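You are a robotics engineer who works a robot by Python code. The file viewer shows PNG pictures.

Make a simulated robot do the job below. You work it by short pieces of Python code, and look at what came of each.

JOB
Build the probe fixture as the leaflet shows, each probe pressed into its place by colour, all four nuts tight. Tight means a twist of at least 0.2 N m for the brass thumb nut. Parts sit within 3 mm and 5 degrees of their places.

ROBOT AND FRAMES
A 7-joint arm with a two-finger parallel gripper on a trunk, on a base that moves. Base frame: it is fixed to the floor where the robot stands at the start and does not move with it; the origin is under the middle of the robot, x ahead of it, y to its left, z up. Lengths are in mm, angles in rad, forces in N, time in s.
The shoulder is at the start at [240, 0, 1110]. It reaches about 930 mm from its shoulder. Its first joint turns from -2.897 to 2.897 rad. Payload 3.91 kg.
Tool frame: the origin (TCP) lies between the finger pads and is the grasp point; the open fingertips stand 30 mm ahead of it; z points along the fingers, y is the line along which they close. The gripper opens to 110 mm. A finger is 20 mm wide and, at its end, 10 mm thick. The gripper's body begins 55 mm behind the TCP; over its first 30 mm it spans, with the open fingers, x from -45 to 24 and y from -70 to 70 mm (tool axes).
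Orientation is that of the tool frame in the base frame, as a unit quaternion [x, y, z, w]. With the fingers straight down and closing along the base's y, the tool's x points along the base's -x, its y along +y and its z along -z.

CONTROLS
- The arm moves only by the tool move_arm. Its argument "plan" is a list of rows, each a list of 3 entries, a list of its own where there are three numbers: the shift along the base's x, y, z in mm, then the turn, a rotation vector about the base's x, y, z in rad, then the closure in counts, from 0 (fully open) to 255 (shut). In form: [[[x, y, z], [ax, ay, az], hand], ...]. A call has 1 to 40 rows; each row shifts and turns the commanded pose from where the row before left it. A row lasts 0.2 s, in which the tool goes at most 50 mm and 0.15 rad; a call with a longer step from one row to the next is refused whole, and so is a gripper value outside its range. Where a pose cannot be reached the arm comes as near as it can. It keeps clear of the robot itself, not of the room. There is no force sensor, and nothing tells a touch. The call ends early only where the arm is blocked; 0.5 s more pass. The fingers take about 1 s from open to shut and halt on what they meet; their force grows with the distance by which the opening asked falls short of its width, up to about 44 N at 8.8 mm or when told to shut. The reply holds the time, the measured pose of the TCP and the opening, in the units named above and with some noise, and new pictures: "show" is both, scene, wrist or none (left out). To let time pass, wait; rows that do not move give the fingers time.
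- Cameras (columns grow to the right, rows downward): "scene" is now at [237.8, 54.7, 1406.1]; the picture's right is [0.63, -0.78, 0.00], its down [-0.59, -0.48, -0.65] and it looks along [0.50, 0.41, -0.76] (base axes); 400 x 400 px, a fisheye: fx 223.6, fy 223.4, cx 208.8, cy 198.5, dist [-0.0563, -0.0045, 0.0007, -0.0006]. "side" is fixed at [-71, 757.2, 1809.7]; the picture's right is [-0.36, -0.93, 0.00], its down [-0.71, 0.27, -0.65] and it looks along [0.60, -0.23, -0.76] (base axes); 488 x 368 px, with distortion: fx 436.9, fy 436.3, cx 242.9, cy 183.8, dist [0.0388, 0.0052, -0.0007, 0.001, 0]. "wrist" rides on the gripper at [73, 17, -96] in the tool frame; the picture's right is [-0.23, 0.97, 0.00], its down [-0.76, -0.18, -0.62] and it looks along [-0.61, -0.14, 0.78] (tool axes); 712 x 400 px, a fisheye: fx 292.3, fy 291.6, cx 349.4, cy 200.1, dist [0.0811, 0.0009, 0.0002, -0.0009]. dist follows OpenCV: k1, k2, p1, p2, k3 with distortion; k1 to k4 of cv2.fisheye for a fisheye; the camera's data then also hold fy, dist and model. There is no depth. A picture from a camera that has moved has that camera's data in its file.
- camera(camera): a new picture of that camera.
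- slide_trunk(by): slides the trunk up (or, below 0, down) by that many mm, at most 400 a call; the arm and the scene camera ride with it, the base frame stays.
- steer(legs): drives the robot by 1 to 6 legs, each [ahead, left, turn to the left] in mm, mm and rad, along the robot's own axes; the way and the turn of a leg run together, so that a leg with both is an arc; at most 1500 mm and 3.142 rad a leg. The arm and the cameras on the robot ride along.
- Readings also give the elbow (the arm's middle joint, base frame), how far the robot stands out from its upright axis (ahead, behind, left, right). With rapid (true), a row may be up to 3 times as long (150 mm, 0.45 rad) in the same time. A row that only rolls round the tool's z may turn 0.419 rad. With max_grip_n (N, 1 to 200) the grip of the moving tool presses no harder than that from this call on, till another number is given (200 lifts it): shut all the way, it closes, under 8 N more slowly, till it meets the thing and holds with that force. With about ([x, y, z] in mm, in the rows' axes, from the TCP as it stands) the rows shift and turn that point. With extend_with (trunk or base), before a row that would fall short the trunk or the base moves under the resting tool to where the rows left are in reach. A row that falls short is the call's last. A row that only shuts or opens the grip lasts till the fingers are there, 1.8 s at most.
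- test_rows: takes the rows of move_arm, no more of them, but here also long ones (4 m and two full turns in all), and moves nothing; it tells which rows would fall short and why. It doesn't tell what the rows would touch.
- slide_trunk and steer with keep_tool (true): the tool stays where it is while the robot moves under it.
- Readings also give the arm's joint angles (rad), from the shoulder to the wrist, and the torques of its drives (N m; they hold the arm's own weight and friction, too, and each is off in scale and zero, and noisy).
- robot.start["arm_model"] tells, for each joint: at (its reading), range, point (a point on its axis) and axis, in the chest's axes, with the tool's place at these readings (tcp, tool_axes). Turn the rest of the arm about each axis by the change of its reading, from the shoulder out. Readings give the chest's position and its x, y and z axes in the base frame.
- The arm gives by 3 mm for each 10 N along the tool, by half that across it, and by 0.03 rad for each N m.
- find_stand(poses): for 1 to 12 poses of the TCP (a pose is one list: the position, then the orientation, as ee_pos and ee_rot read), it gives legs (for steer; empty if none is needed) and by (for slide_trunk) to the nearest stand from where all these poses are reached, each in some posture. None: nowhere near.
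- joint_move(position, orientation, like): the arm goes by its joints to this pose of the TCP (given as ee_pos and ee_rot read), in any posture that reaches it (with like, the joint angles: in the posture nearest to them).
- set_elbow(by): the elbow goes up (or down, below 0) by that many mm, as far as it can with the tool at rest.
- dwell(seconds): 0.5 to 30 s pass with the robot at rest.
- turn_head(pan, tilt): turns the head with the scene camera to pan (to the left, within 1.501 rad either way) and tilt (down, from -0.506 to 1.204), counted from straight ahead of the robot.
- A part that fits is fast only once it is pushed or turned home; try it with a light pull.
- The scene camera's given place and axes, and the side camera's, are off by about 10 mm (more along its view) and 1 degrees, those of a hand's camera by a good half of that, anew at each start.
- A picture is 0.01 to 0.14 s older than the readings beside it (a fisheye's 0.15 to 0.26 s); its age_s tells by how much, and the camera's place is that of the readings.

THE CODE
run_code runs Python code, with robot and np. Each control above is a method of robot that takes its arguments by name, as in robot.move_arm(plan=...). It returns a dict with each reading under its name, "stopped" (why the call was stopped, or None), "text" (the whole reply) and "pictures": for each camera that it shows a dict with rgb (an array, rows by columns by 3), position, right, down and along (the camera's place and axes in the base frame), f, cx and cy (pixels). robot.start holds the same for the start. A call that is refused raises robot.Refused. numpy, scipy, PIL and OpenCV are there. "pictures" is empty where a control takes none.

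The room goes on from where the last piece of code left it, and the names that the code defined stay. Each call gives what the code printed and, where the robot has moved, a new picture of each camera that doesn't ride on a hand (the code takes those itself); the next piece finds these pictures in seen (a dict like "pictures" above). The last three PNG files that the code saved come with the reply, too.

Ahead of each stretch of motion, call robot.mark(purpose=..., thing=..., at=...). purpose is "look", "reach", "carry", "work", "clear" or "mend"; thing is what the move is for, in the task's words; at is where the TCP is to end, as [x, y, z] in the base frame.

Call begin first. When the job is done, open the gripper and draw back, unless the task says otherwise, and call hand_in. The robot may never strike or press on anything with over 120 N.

Request:
begin()

```text
The code runs in /workdir/runs/start0.
clock: 0.0
ee_pos: [209.3, 360.0, 1133.3]
ee_rot: [0.0, 1.0, 0.0, 0.0]
gripper_width: 110.2
joint angles: [-0.48, 1.972, -1.133, 2.077, -1.004, 1.723, -0.45]
joint torques: [0.28, 12.45, 7.76, -4.46, 0.05, 0.02, -0.01]
elbow: [512.8, 177.7, 1264.0]
trunk travel left (down, up): [-625.0, 57.0]
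robot x, y, heading: [-0.3, 1.6, 0.002]
stands out: [582.0, 340.0, 429.0, 340.0]
chest position: [139.4, -0.4, 1110.0]
chest axes: [[1.0, 0.0, 0.0], [0.0, 1.0, 0.0], [0.0, 0.0, 1.0]]
head pan, tilt: [0.679, 0.866]
at 0 s; pictures: scene, side
```

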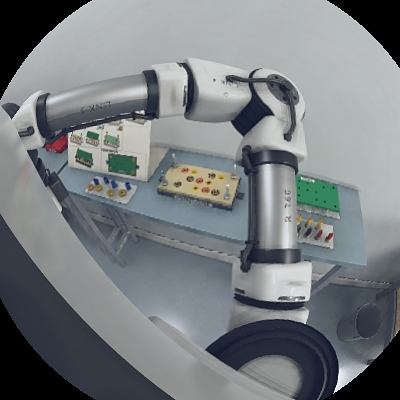

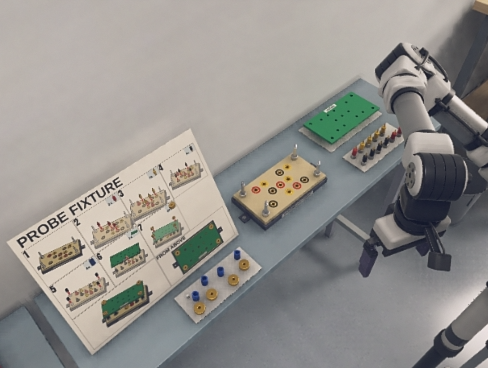

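```python
import cv2, json
from PIL import Image
print(robot.start.keys())
for k,v in robot.start.items():
    if k not in('pictures','text'): print(k, v)
for k,p in robot.start['pictures'].items():
    print(k,{a:(b if a!='rgb' else b.shape) for a,b in p.items()})
def save(img,name,s=1,crop=None):
    if crop is not None:
        x0,y0,x1,y1=crop; img=img[y0:y1,x0:x1]
    if s!=1: img=cv2.resize(img,None,fx=s,fy=s,interpolation=cv2.INTER_CUBIC)
    Image.fromarray(img).save(name)
w=robot.camera(camera='wrist')
print(w.keys())
pw=w['pictures']['wrist']
print({a:(b if a!='rgb' else b.shape) for a,b in pw.items()})
save(pw['rgb'],'w.png',2)
save(robot.start['pictures']['side']['rgb'],'s.png',4,(0,110,260,368))
save(robot.start['pictures']['scene']['rgb'],'c.png',4,(50,100,370,280))
```

```text
dict_keys(['stopped', 'text', 'clock', 'ee_pos', 'ee_rot', 'gripper_width', 'joint angles', 'joint torques', 'elbow', 'trunk travel left (down, up)', 'robot x, y, heading', 'stands out', 'chest position', 'chest axes', 'head pan, tilt', 'pictures', 'arm_model'])
stopped None
clock 0.0
ee_pos [209.3, 360.0, 1133.3]
ee_rot [0.0, 1.0, 0.0, 0.0]
gripper_width 110.2
joint angles [-0.48, 1.972, -1.133, 2.077, -1.004, 1.723, -0.45]
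joint torques [0.28, 12.45, 7.76, -4.46, 0.05, 0.02, -0.01]
elbow [512.8, 177.7, 1264.0]
trunk travel left (down, up) [-625.0, 57.0]
robot x, y, heading [-0.3, 1.6, 0.002]
stands out [582.0, 340.0, 429.0, 340.0]
chest position [139.4, -0.4, 1110.0]
chest axes [[1.0, 0.0, 0.0], [0.0, 1.0, 0.0], [0.0, 0.0, 1.0]]
head pan, tilt [0.679, 0.866]
arm_model {'at': [-0.47979, 1.9724, -1.13342, 2.07624, -1.00374, 1.72299, -0.45082], 'range': [[-2.86234, 2.86234], [-1.15192, 2.16421], [-2.56563, 2.56563], [0.03491, 2.56563], [-2.86234, 2.86234], [-2.00713, 2.00713], [-3.00197, 3.00197]], 'point': [[100.0, 0.0, 100.0], [100.0, 0.0, 0.0], [188.2, 45.9, 42.2], [374.0, 178.6, 154.5], [287.0, 253.7, 190.7], [69.2, 359.1, 227.9], [69.2, 359.1, 157.9]], 'axis': [[0.0, 0.0, -1.0], [0.4616, -0.8871, 0.0], [0.8165, 0.4249, 0.3909], [-0.1186, -0.5392, 0.8338], [-0.8897, 0.4305, 0.1519], [-0.4355, -0.9002, 0.0002], [-0.0002, -0.0001, -1.0]], 'slides': [False, False, False, False, False, False, False], 'tcp': [69.2, 359.1, 22.9], 'tool_axes': [[-1.0, -0.0002, 0.0002], [-0.0002, 1.0, -0.0001], [-0.0002, -0.0001, -1.0]]}
scene {'position': array([ 237.8,   54.7, 1406.1]), 'right': array([ 0.6282, -0.7781,  0.    ]), 'down': array([-0.5928, -0.4786, -0.6477]), 'along': array([ 0.504 ,  0.4069, -0.7619]), 'f': 223.6, 'cx': 208.8, 'cy': 198.5, 'fy': 223.4, 'dist': array([-0.0563, -0.0045,  0.0007, -0.0006]), 'model': 'fisheye', 'age_s': 0.198, 'rgb': (400, 400, 3)}
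wrist {'position': array([ 136. ,  377.5, 1227.3]), 'right': array([2.286e-01, 9.735e-01, 6.000e-04]), 'down': array([ 0.7608, -0.179 ,  0.6238]), 'along': array([ 0.6074, -0.1422, -0.7816]), 'f': 292.3, 'cx': 349.4, 'cy': 200.1, 'fy': 291.6, 'dist': array([ 0.0811,  0.0009,  0.0002, -0.0009]), 'model': 'fisheye', 'age_s': 0.179, 'rgb': (400, 712, 3)}
side {'position': array([ -71. ,  757.2, 1809.7]), 'right': array([-0.3589, -0.9334,  0.    ]), 'down': array([-0.712 ,  0.2738, -0.6466]), 'along': array([ 0.6035, -0.2321, -0.7628]), 'f': 436.9, 'cx': 242.9, 'cy': 183.8, 'fy': 436.3, 'dist': array([ 0.0388,  0.0052, -0.0007,  0.001 ,  0.    ]), 'model': 'radial', 'age_s': 0.043, 'rgb': (368, 488, 3)}
dict_keys(['stopped', 'text', 'taken', 'pictures'])
{'position': array([ 136. ,  377.5, 1227.3]), 'right': array([2.286e-01, 9.735e-01, 6.000e-04]), 'down': array([ 0.7608, -0.179 ,  0.6238]), 'along': array([ 0.6074, -0.1422, -0.7816]), 'f': 292.3, 'cx': 349.4, 'cy': 200.1, 'fy': 291.6, 'dist': array([ 0.0811,  0.0009,  0.0002, -0.0009]), 'model': 'fisheye', 'age_s': 0.179, 'rgb': (400, 712, 3)}
at 0 s; pictures: w.png, s.png, c.png
```

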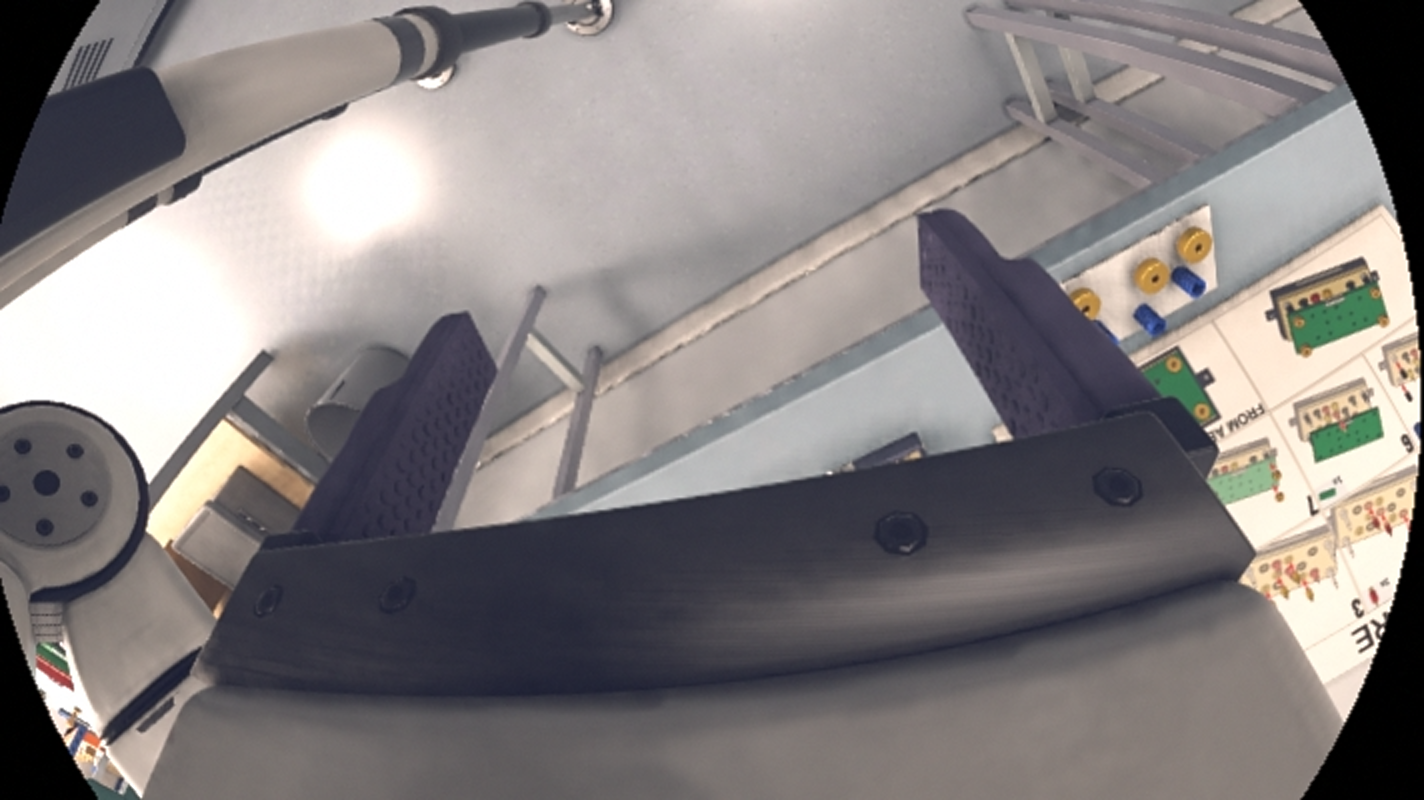

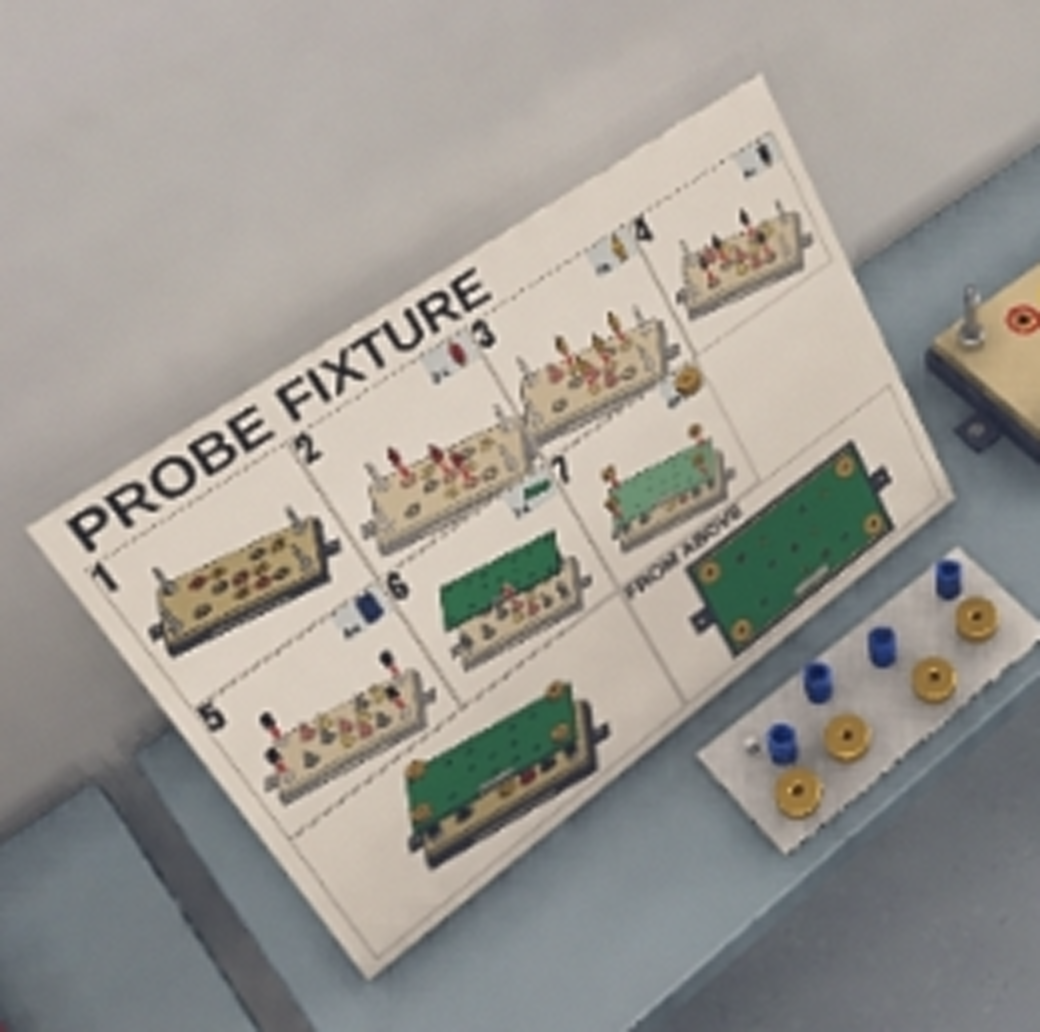

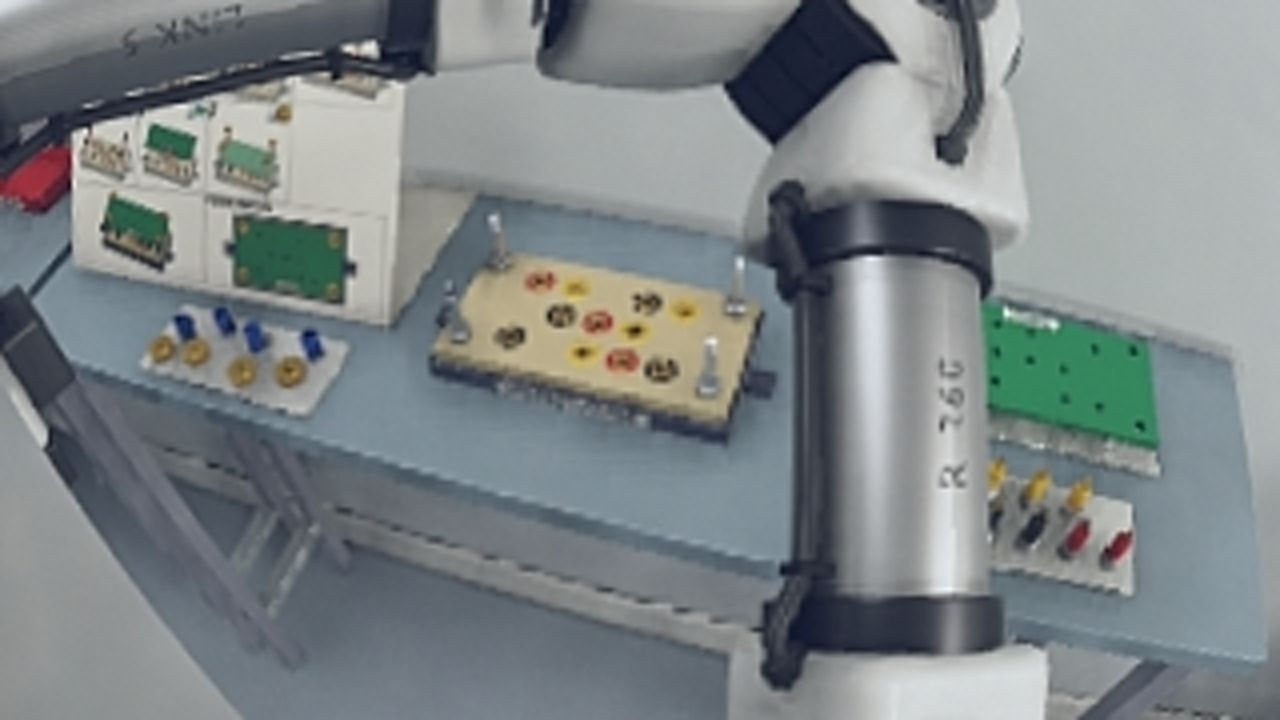

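```python
from scipy.spatial.transform import Rotation as Rot
from scipy.optimize import least_squares
np.set_printoptions(precision=3,suppress=True,linewidth=160)
def camR(p): return np.array([p['right'],p['down'],p['along']],float)  # rows: cam axes in base
def Kmat(p): return np.array([[p['f'],0,p['cx']],[0,p['fy'],p['cy']],[0,0,1.]])
def proj_c(p,Pc):
    Pc=np.atleast_2d(Pc); x,y,z=Pc.T
    d=p['dist']
    if p['model']=='fisheye':
        r=np.hypot(x,y); th=np.arctan2(r,z)
        td=th*(1+d[0]*th**2+d[1]*th**4+d[2]*th**6+d[3]*th**8)
        s=td/np.maximum(r,1e-9)
        return np.c_[p['f']*x*s+p['cx'],p['fy']*y*s+p['cy']]
    a=x/z;b=y/z;r2=a*a+b*b
    k=1+d[0]*r2+d[1]*r2**2+d[4]*r2**3
    a2=a*k+2*d[2]*a*b+d[3]*(r2+2*a*a); b2=b*k+d[2]*(r2+2*b*b)+2*d[3]*a*b
    return np.c_[p['f']*a2+p['cx'],p['fy']*b2+p['cy']]
def proj(p,P):
    P=np.atleast_2d(np.array(P,float))
    return proj_c(p,(P-p['position'])@camR(p).T)
def ray_c(p,uv):
    uv=np.atleast_2d(np.array(uv,float)); d=p['dist']
    a=(uv[:,0]-p['cx'])/p['f']; b=(uv[:,1]-p['cy'])/p['fy']
    if p['model']=='fisheye':
        td=np.hypot(a,b); th=td.copy()
        for _ in range(20):
            f=th*(1+d[0]*th**2+d[1]*th**4+d[2]*th**6+d[3]*th**8)-td
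            df=1+3*d[0]*th**2+5*d[1]*th**4+7*d[2]*th**6+9*d[3]*th**8
            th-=f/df
        s=np.sin(th)/np.maximum(td,1e-9)
        return np.c_[a*s,b*s,np.cos(th)]
    q=cv2.undistortPoints(uv.reshape(-1,1,2),Kmat(p),np.array(d)).reshape(-1,2)
    v=np.c_[q,np.ones(len(q))]; return v/np.linalg.norm(v,axis=1)[:,None]
def ray(p,uv): 
    v=ray_c(p,uv)@camR(p); return v/np.linalg.norm(v,axis=1)[:,None]
def onz(p,uv,z):
    v=ray(p,uv); t=(z-p['position'][2])/v[:,2]; return p['position']+v*t[:,None]
def tri(obs):
    A=np.zeros((3,3));b=np.zeros(3)
    for p,uv in obs:
        v=ray(p,uv)[0]; M=np.eye(3)-np.outer(v,v); A+=M;b+=M@p['position']
    X=np.linalg.solve(A,b)
    return X,[float(np.linalg.norm(np.cross(X-p['position'],ray(p,uv)[0]))) for p,uv in obs]
def grab(cam,n=1):
    ims=[]
    for i in range(n):
        p=robot.camera(camera=cam)['pictures'][cam]; ims.append(p['rgb'].astype(np.float32))
    p=dict(p); p['rgb']=np.clip(np.mean(ims,0)+.5,0,255).astype(np.uint8); p['ims']=ims
    return p
S0=grab('side',8); C0=grab('scene',8)
print([np.abs(a-S0['ims'][0]).mean() for a in S0['ims']])
def show(p,name,s=4,crop=None,pts=None,grid=True):
    img=p['rgb'] if isinstance(p,dict) else p
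    if crop is None: crop=(0,0,img.shape[1],img.shape[0])
    x0,y0,x1,y1=[int(round(c)) for c in crop]
    x0=max(x0,0);y0=max(y0,0);x1=min(x1,img.shape[1]);y1=min(y1,img.shape[0])
    im=cv2.resize(img[y0:y1,x0:x1],None,fx=s,fy=s,interpolation=cv2.INTER_CUBIC).copy()
    if grid:
        st=10 if s>=5 else (20 if s>=2.5 else 50)
        for x in range((x0+st-1)//st*st,x1,st):
            X=int((x-x0+.5)*s); cv2.line(im,(X,0),(X,8),(255,0,0),1); cv2.putText(im,str(x),(X-12,20),0,.38,(255,0,0),1)
        for y in range((y0+st-1)//st*st,y1,st):
            Y=int((y-y0+.5)*s); cv2.line(im,(0,Y),(8,Y),(255,0,0),1); cv2.putText(im,str(y),(10,Y+4),0,.38,(255,0,0),1)
    if pts is not None:
        for q in np.atleast_2d(pts):
            X=int(round((q[0]-x0+.5)*s-.5));Y=int(round((q[1]-y0+.5)*s-.5))
            cv2.drawMarker(im,(X,Y),(0,255,255),cv2.MARKER_CROSS,9,1)
    Image.fromarray(im).save(name)
show(S0,'a.png',6,(220,70,420,240))
show(C0,'b.png',7,(140,135,350,260))
show(S0,'c.png',6,(0,120,270,368))
```

```text
[np.float32(0.0), np.float32(0.8002383), np.float32(0.8006745), np.float32(0.79894274), np.float32(0.7984546), np.float32(0.7998968), np.float32(0.80150235), np.float32(0.8012462)]
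at 0 s; pictures: a.png, b.png, c.png
```

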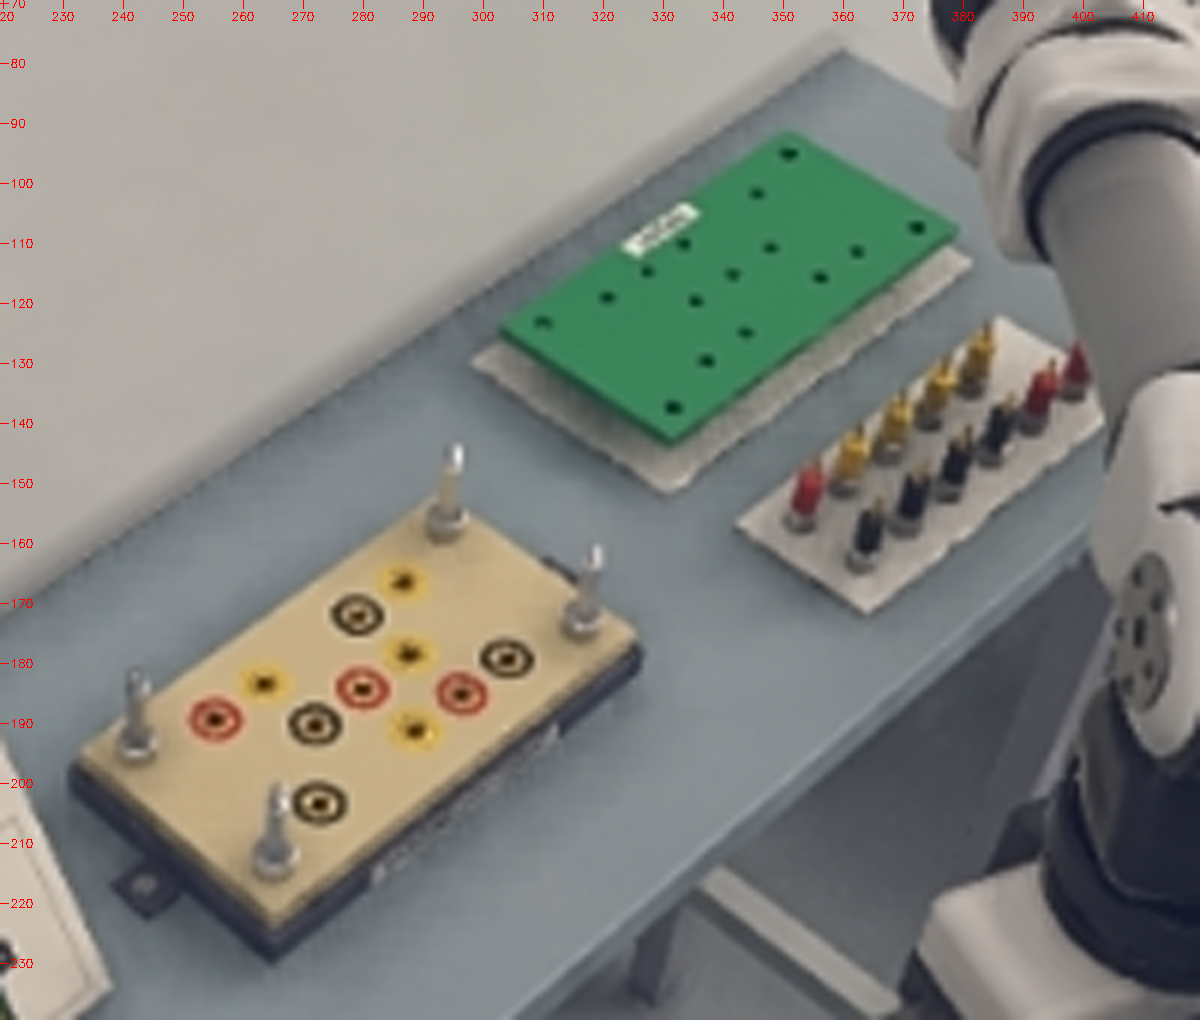

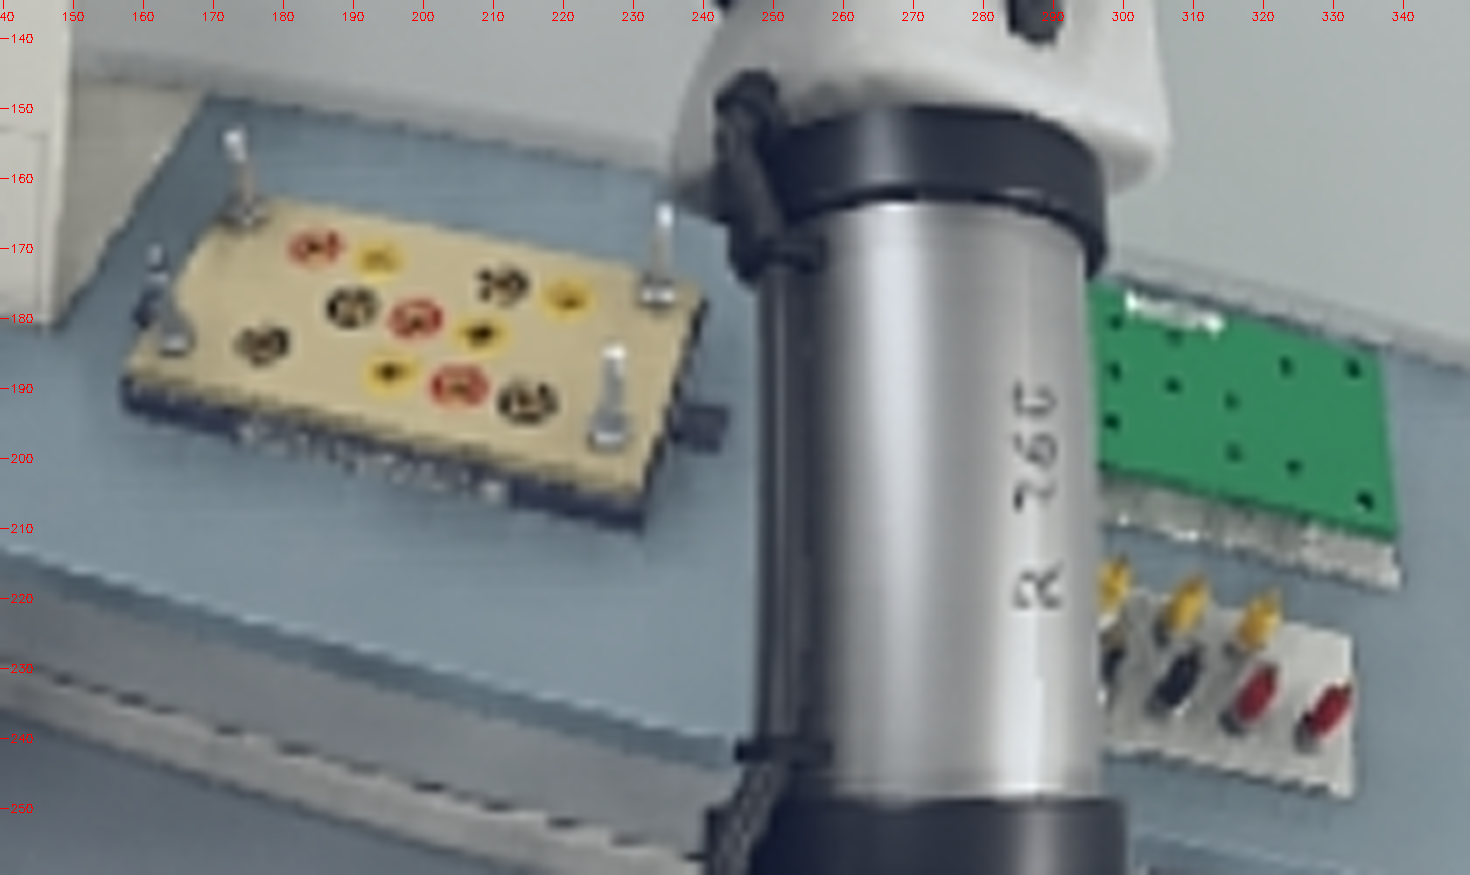

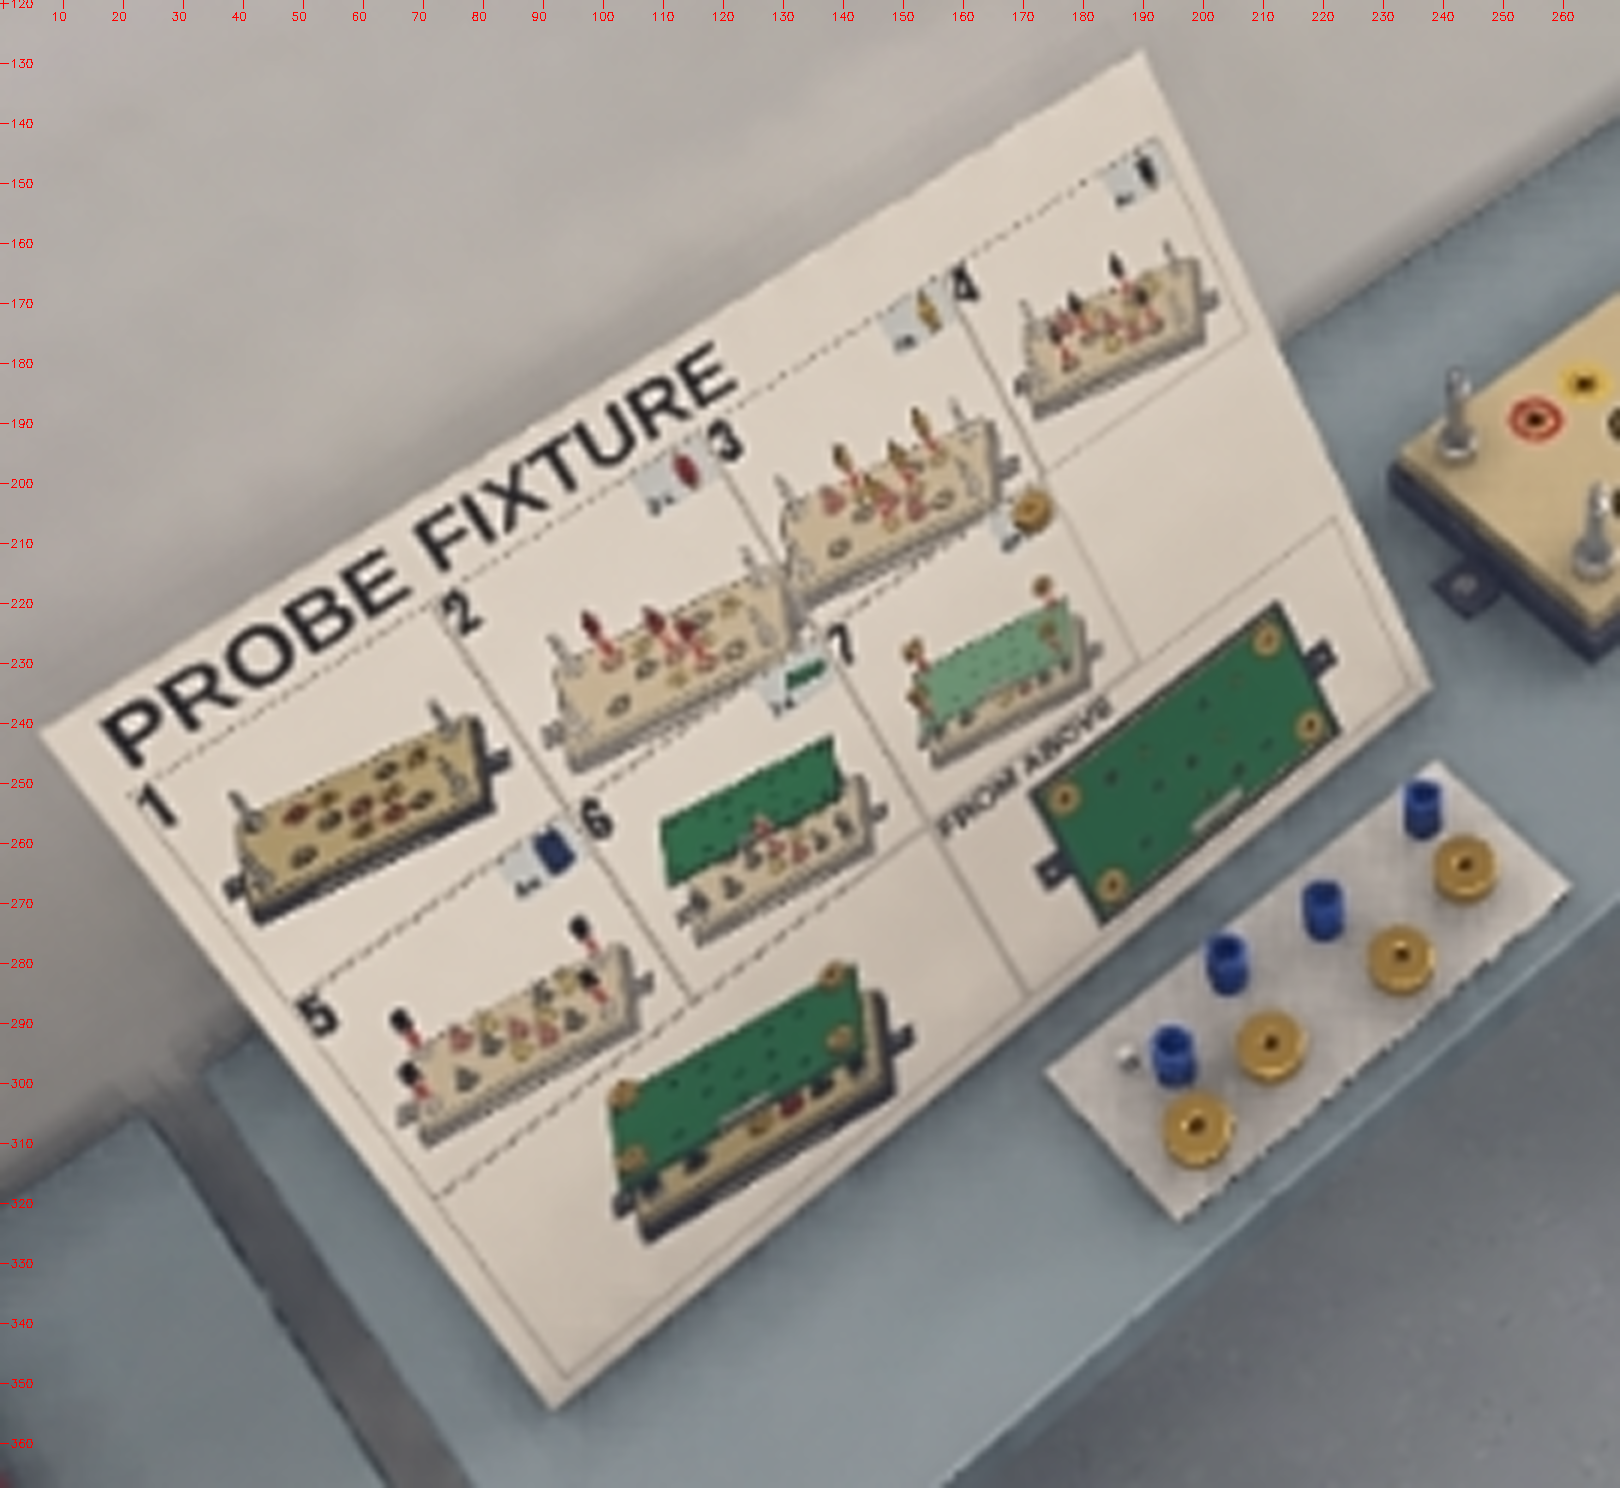

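```python
def px(X,Y,s,x0,y0): return np.array([(X+.5)/s+x0-.5,(Y+.5)/s+y0-.5])
sa=lambda X,Y:px(X,Y,6,220,70); sb=lambda X,Y:px(X,Y,7,140,135); sc=lambda X,Y:px(X,Y,6,0,120)
H0={'R1':((215,719),(316,247)),'Y1':((264,683),(378,259)),'K1':((357,615),(502,286)),'Y2':((404,582),(568,298)),
'K2':((315,724),(352,308)),'R2':((362,689),(415,319)),'Y3':((409,654),(481,333)),'K3':((320,803),(262,345)),'Y4':((415,730),(390,372)),'R3':((461,694),(459,386)),'K4':((507,659),(527,402)),
'sBLtop':((137,672),(234,132)),'sBRtop':((455,448),(665,207)),'sFRtop':((597,548),(616,349)),'sFLtop':((279,788),(156,250)),
'bBR':((788,153),(1353,369)),'bFR':((917,228),(1365,499)),'b1':((757,193),(1287,366)),'b2':((856,251),(1293,466)),'b3':((820,277),(1234,453)),'b4':((770,247),(1232,401)),
'bcFR':((958,230),(1397,537)),'matFR':((972,262),(1400,588)),'trayBR':((1000,316),(1353,637)),'pY':((985,335),(1272,602)),'pR':((1048,372),(1272,672))}
for k,(a,b) in H0.items():
    X,e=tri([(S0,sa(*a)),(C0,sb(*b))]); print(k,X.round(1),np.round(e,1))
show(C0,'b.png',7,(60,110,200,220))
```

```text
R1 [611.4 459.2 910.2] [0.9 0.9]
Y1 [623.3 430.6 910.1] [1.1 1.1]
K1 [646.  374.5 909.5] [0.8 0.8]
Y2 [657.4 345.7 910.1] [1.5 1.5]
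K2 [592.7 418.7 909.5] [0.4 0.4]
R2 [603.9 391.  910.3] [0.9 0.9]
Y3 [615.6 362.4 910.1] [1.1 1.1]
K3 [550.5 434.6 909.8] [0. 0.]
Y4 [573.4 378.8 909.7] [0.4 0.4]
R3 [585.9 350.4 909.1] [0.7 0.7]
K4 [597.1 321.9 909. ] [0.6 0.6]
sBLtop [604.3 498.9 966. ] [0.4 0.4]
sBRtop [680.8 314.1 965.9] [2.3 2.3]
sFRtop [601.3 282.4 963.8] [0.9 0.9]
sFLtop [525.9 467.1 965.9] [0.9 0.9]
bBR [877.2  14.6 906.4] [4.2 4.2]
bFR [797.7 -16.9 905.3] [3.5 3.5]
b1 [853.5  47.1 905.7] [3.7 3.7]
b2 [792.8  22.8 904.9] [2.9 2.9]
b3 [780.5  51.5 905.1] [2.2 2.2]
b4 [810.3  64.1 906.1] [2.6 2.6]
bcFR [793.  -40.3 900. ] [3.2 3.2]
matFR [793.1 -56.6 872.6] [3.1 3.1]
trayBR [745.7 -42.3 876.7] [2.2 2.2]
pY [702.4   5.5 914.8] [1.7 1.7]
pR [667.3  -7.6 915.8] [2. 2.]
at 0 s; pictures: b.png
```

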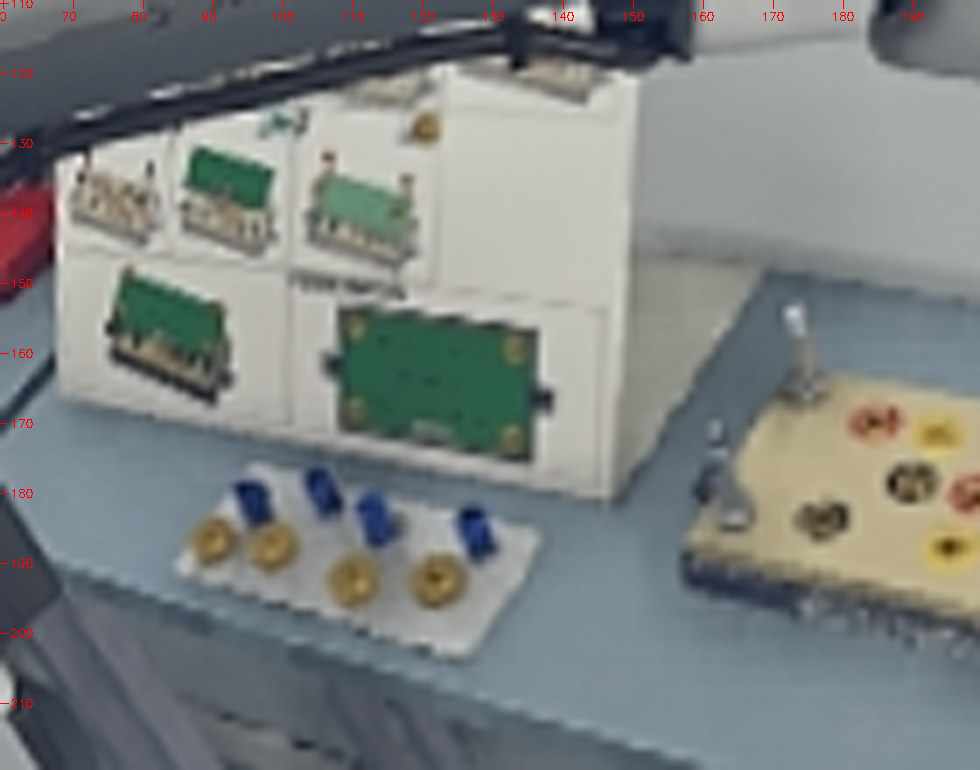

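```python
TH=np.radians(22.5); O=np.array([603.3,390.6])
U=np.array([np.sin(TH),-np.cos(TH)]); V=np.array([np.cos(TH),np.sin(TH)])
def toB(X):
    X=np.atleast_2d(X); d=X[:,:2]-O; return np.c_[d@U,d@V,X[:,2]]
def frB(B):
    B=np.atleast_2d(np.array(B,float)); return np.c_[O+B[:,:1]*U+B[:,1:2]*V,B[:,2]]
for k,(a,b) in H0.items():
    X,e=tri([(S0,sa(*a)),(C0,sb(*b))]); print(k,toB(X).round(1))
sd=lambda X,Y:px(X,Y,7,60,110)
L0={'n1':((1196,1126),(212,537)),'n2':((1270,1043),(272,542)),'n3':((1402,955),(352,576)),'n4':((1465,864),(437,577)),
's1':((1173,1042),(248,490)),'s2':((1226,949),(318,477)),'s3':((1322,894),(371,502)),'s4':((1422,795),(471,515)),
'matFL':((1180,1222),(175,568)),'matFR':((1572,886),(468,660)),'matBR':((1437,760),(543,531)),'matBL':((1044,1072),(252,465)),
'leafBR':((1432,690),(612,500)),'leafBL':((553,1412),(60,398))}
for k,(a,b) in L0.items():
    X,e=tri([(S0,sc(*a)),(C0,sd(*b))]); print(k,X.round(1),toB(X).round(1),np.round(e,1))
print('board corners')
for q in [(500,330),(790,130),(958,230),(672,440),(543,322),(788,153),(917,228),(673,407)]: print(toB(onz(S0,sa(*q),906)).round(1))
print('fixture corners')
for q in [(78,755),(440,495),(636,632),(275,918)]: print(toB(onz(S0,sa(*q),909.7)).round(1))
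print('bench edges')
for q in [(0,620),(845,48),(520,1010),(1090,530)]: print(toB(onz(S0,sa(*q),875)).round(1))
print('robot',toB([0,0,0]),toB([240,0,0]))
print('probe bases')
for q in [(800,520),(846,484),(888,451),(930,418),(972,386),(862,562),(908,524),(950,489),(992,455),(1034,423),(1073,390)]: print(toB(onz(S0,sa(*q),881)).round(1))
```

```text
R1 [[-60.3  33.8 910.2]]
Y1 [[-29.3  33.8 910.1]]
K1 [[ 31.2  33.3 909.5]]
Y2 [[ 62.2  32.8 910.1]]
K2 [[-30.    0.9 909.5]]
R2 [[ -0.1   0.7 910.3]]
Y3 [[ 30.7   0.6 910.1]]
K3 [[-60.8 -32.  909.8]]
Y4 [[ -0.5 -32.1 909.7]]
R3 [[ 30.5 -31.5 909.1]]
K4 [[ 61.1 -32.  909. ]]
sBLtop [[-99.7  42.4 966. ]]
sBRtop [[100.3  42.3 965.9]]
sFRtop [[ 99.2 -43.3 963.8]]
sFLtop [[-100.3  -42.2  965.9]]
bBR [[452.2 109.2 906.4]]
bFR [[450.9  23.7 905.3]]
b1 [[413.1  99.7 905.7]]
b2 [[412.3  34.3 904.9]]
b3 [[381.1  33.9 905.1]]
b4 [[380.9  66.3 906.1]]
bcFR [[470.7  10.3 900. ]]
matFR [[485.8   4.2 872.6]]
trayBR [[454.5 -34.1 876.7]]
pY [[393.7 -55.9 914.8]]
pR [[392.4 -93.2 915.8]]
n1 [353.8 697.9 893.1] [[-379.4 -112.9  893.1]] [0.5 0.5]
n2 [374.8 662.3 894.6] [[-338.4 -107.2  894.6]] [0.3 0.3]
n3 [390.7 603.4 895.6] [[-277.9 -115.   895.6]] [0.4 0.4]
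n4 [419.1 566.4 895.5] [[-232.9 -102.9  895.5]] [0.4 0.4]
s1 [383.  696.9 904.5] [[-367.2  -86.3  904.5]] [0.6 0.6]
s2 [412.7 667.1 906.3] [[-328.3  -70.3  906.3]] [0.4 0.4]
s3 [421.3 625.2 907. ] [[-286.4  -78.3  907. ]] [0.3 0.3]
s4 [449.2 573.6 907. ] [[-228.   -72.4  907. ]] [0.5 0.5]
matFL [328.7 713.6 878.8] [[-403.5 -130.   878.8]] [0.9 0.9]
matFR [403.2 526.7 879.7] [[-202.3 -132.7  879.7]] [0.2 0.2]
matBR [475.6 557.3 884.5] [[-202.9  -54.2  884.5]] [0.5 0.5]
matBL [401.8 744.5 879.8] [[-404.   -50.8  879.8]] [0.2 0.2]
leafBR [510.9 546.6 882.7] [[-179.5  -25.6  882.7]] [1.5 1.5]
leafBL [343.1 936.2 876.5] [[-603.6  -31.6  876.5]] [0.2 0.2]
board corners
[[227.6 118.6 906. ]]
[[463.8 116.8 906. ]]
[[459.7   4.1 906. ]]
[[228.3   7.5 906. ]]
[[248.  107.4 906. ]]
[[447.1 105.3 906. ]]
[[445.6  19.9 906. ]]
[[246.9  22.  906. ]]
fixture corners
[[-118.7   59.9  909.7]]
[[115.4  58.1 909.7]]
[[115.1 -62.6 909.7]]
[[-118.3  -61.2  909.7]]
bench edges
[[-71.2 167.4 875. ]]
[[584.4 162.3 875. ]]
[[ -58.7 -149.4  875. ]]
[[ 354.3 -156.1  875. ]]
robot [[ 129.994 -706.853    0.   ]] [[ 221.838 -485.122    0.   ]]
probe bases
[[252.5 -57.4 881. ]]
[[288.8 -57.9 881. ]]
[[322.7 -58.2 881. ]]
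[[357.3 -58.6 881. ]]
[[392.1 -59.4 881. ]]
[[251.4 -95.1 881. ]]
[[288.2 -95.2 881. ]]
[[322.8 -95.2 881. ]]
[[357.5 -95.5 881. ]]
[[391.8 -96.7 881. ]]
[[426.4 -96.4 881. ]]
at 0 s; pictures: none, as the robot has not moved
```

```python
def rect(p,z,u0,u1,v0,v1,s,name=None,step=10,img=None):
    us=np.arange(u0,u1,1/s); vs=np.arange(v1,v0,-1/s)
    uu,vv=np.meshgrid(us,vs); P=frB(np.c_[uu.ravel(),vv.ravel(),np.full(uu.size,z)])
    q=proj(p,P).astype(np.float32).reshape(*uu.shape,2)
    im=cv2.remap(p['rgb'] if img is None else img,q[...,0],q[...,1],cv2.INTER_CUBIC)
    raw=im.copy()
    if name:
        for u in range(int(np.ceil(u0/step))*step,int(u1),step):
            X=int(round((u-u0)*s)); cv2.line(im,(X,0),(X,8),(255,0,0),1)
            if step*s>=30 or u%(2*step)==0: cv2.putText(im,str(u),(X-12,20),0,.38,(255,0,0),1)
        for v in range(int(np.ceil(v0/step))*step,int(v1),step):
            Y=int(round((v1-v)*s)); cv2.line(im,(0,Y),(8,Y),(255,0,0),1); cv2.putText(im,str(v),(10,Y+4),0,.38,(255,0,0),1)
        Image.fromarray(im).save(name)
    return raw
rect(S0,906,200,500,-30,140,4,'a.png')
rect(C0,906,300,520,-30,150,4,'b.png')
# leaflet
src=np.float32([sc(38,732),sc(1142,48),sc(1432,690),sc(553,1412)])
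Hm=cv2.getPerspectiveTransform(src,np.float32([[0,0],[1500,0],[1500,1060],[0,1060]]))
Image.fromarray(cv2.warpPerspective(S0['rgb'],Hm,(1500,1060),flags=cv2.INTER_LANCZOS4)).save('c.png')
```

```text
at 0 s; pictures: a.png, b.png, c.png
```

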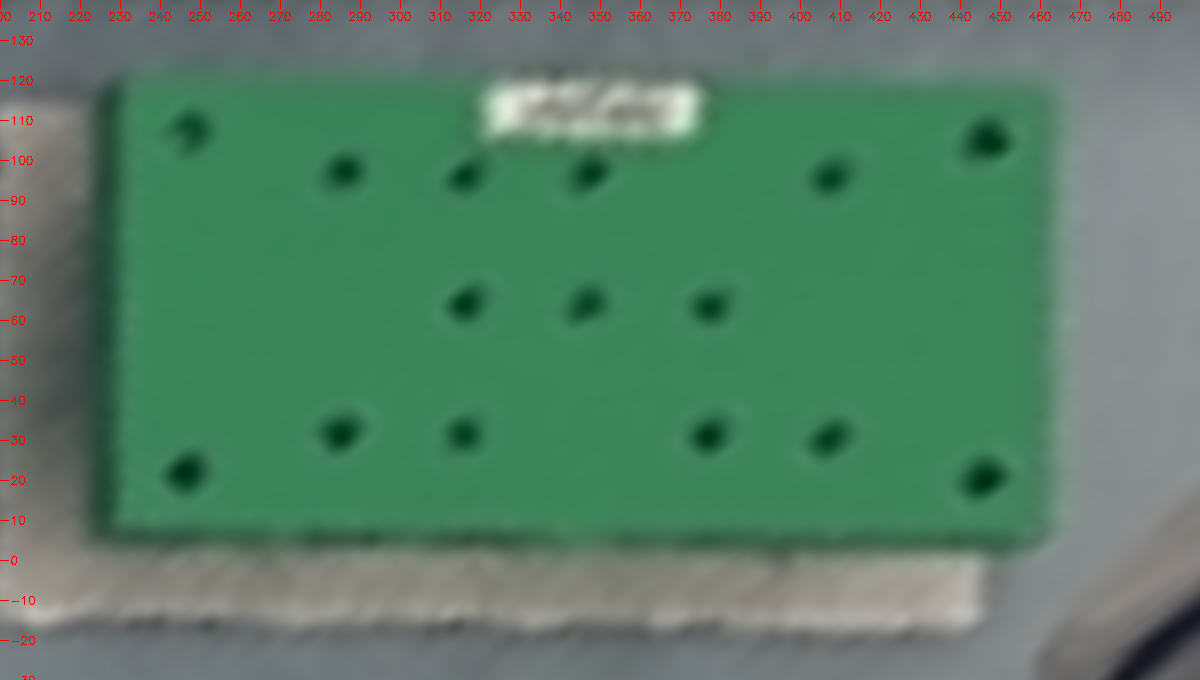

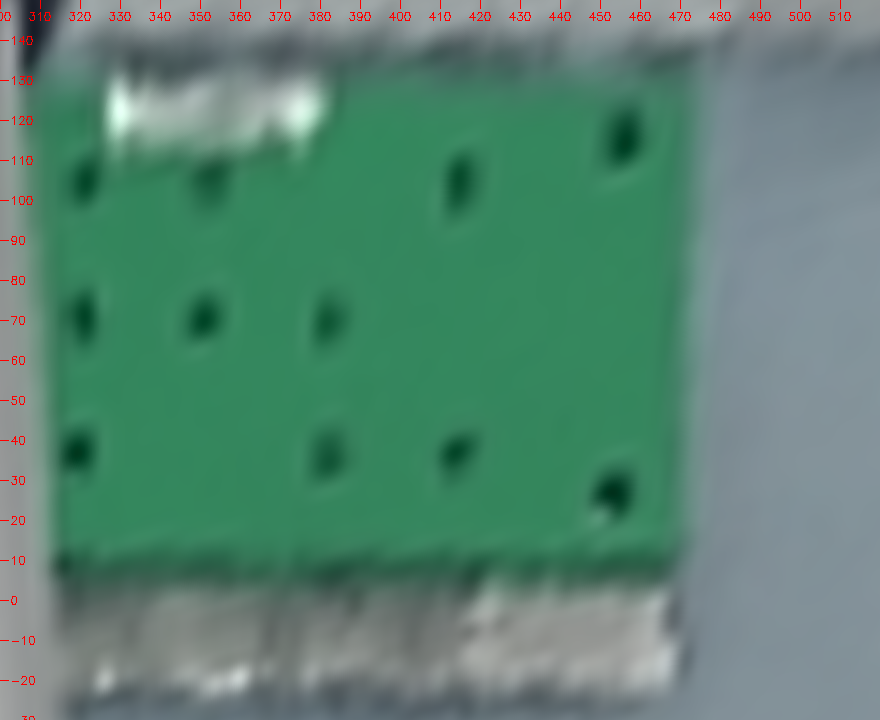

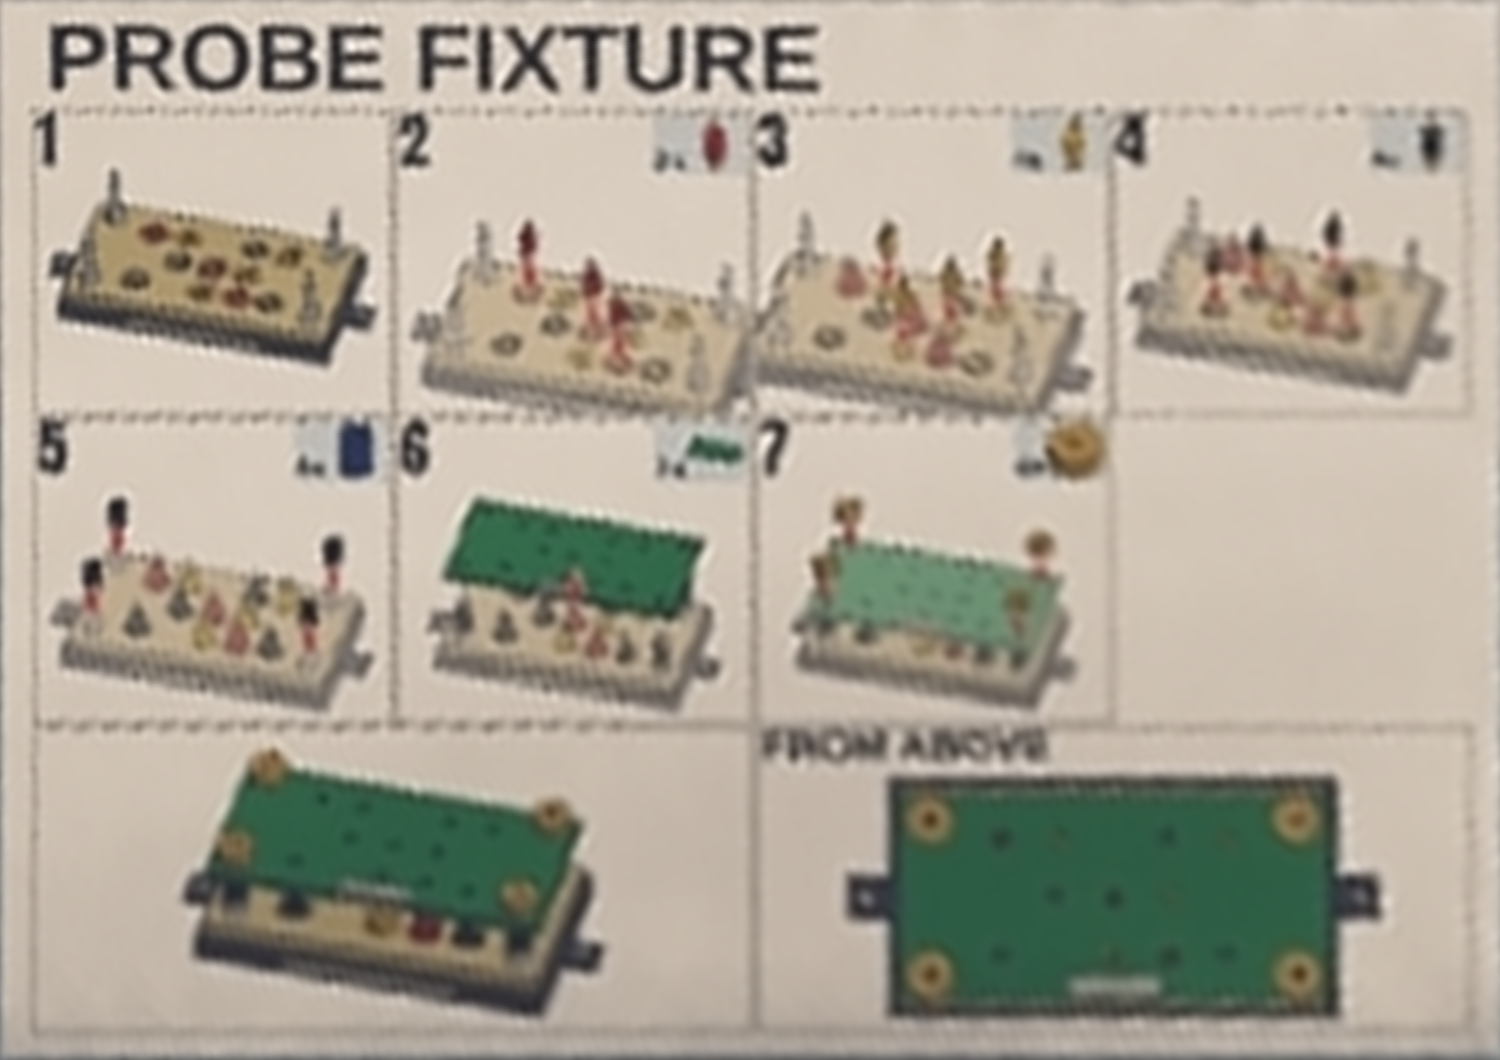

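```python
def Rtool(yaw,tilt=None):
    # yaw 0: fingers down, tool x toward the robot (-V), closing along the bench
    R=Rot.from_rotvec([0,0,TH+yaw])*Rot.from_quat([0,1,0,0])
    return R
def pose(B,yaw=0): return list(frB(B)[0])+list(Rtool(yaw).as_quat())
ps=[pose([-379,-113,915]),pose([-367,-86,925]),pose([0,0,950]),pose([426,-96,920]),pose([346,63,930],np.pi/2),pose([100,42,980]),pose([-379,-113,1030])]
r=robot.find_stand(poses=ps); print(r)
r0=Rot.from_quat([0,1,0,0])
for B in ([-379,-113,915],[0,0,950],[252,-57,930]):
    d=frB(B)[0]-np.array(robot.start['ee_pos'])
    r=robot.test_rows(plan=[[list(d),[0,0,TH],0]]); print(r)
show(S0,'a.png',3); show(C0,'b.png',3)
print(toB(tri([(S0,sc(1432,690)),(C0,sd(612,500))])[0]))
```

```text
{'stopped': None, 'text': 'legs: [[0.0, 150.0, 0.0]]\nby: 0.0', 'legs': [[0.0, 150.0, 0.0]], 'by': 0.0, 'pictures': {}}
{'stopped': None, 'text': 'every row is in reach', 'every row is in reach': '', 'pictures': {}}
{'stopped': None, 'text': 'every row is in reach', 'every row is in reach': '', 'pictures': {}}
{'stopped': None, 'text': 'every row is in reach', 'every row is in reach': '', 'pictures': {}}
[[-179.501  -25.617  882.682]]
at 0 s; pictures: scene, side, a.png, b.png
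```

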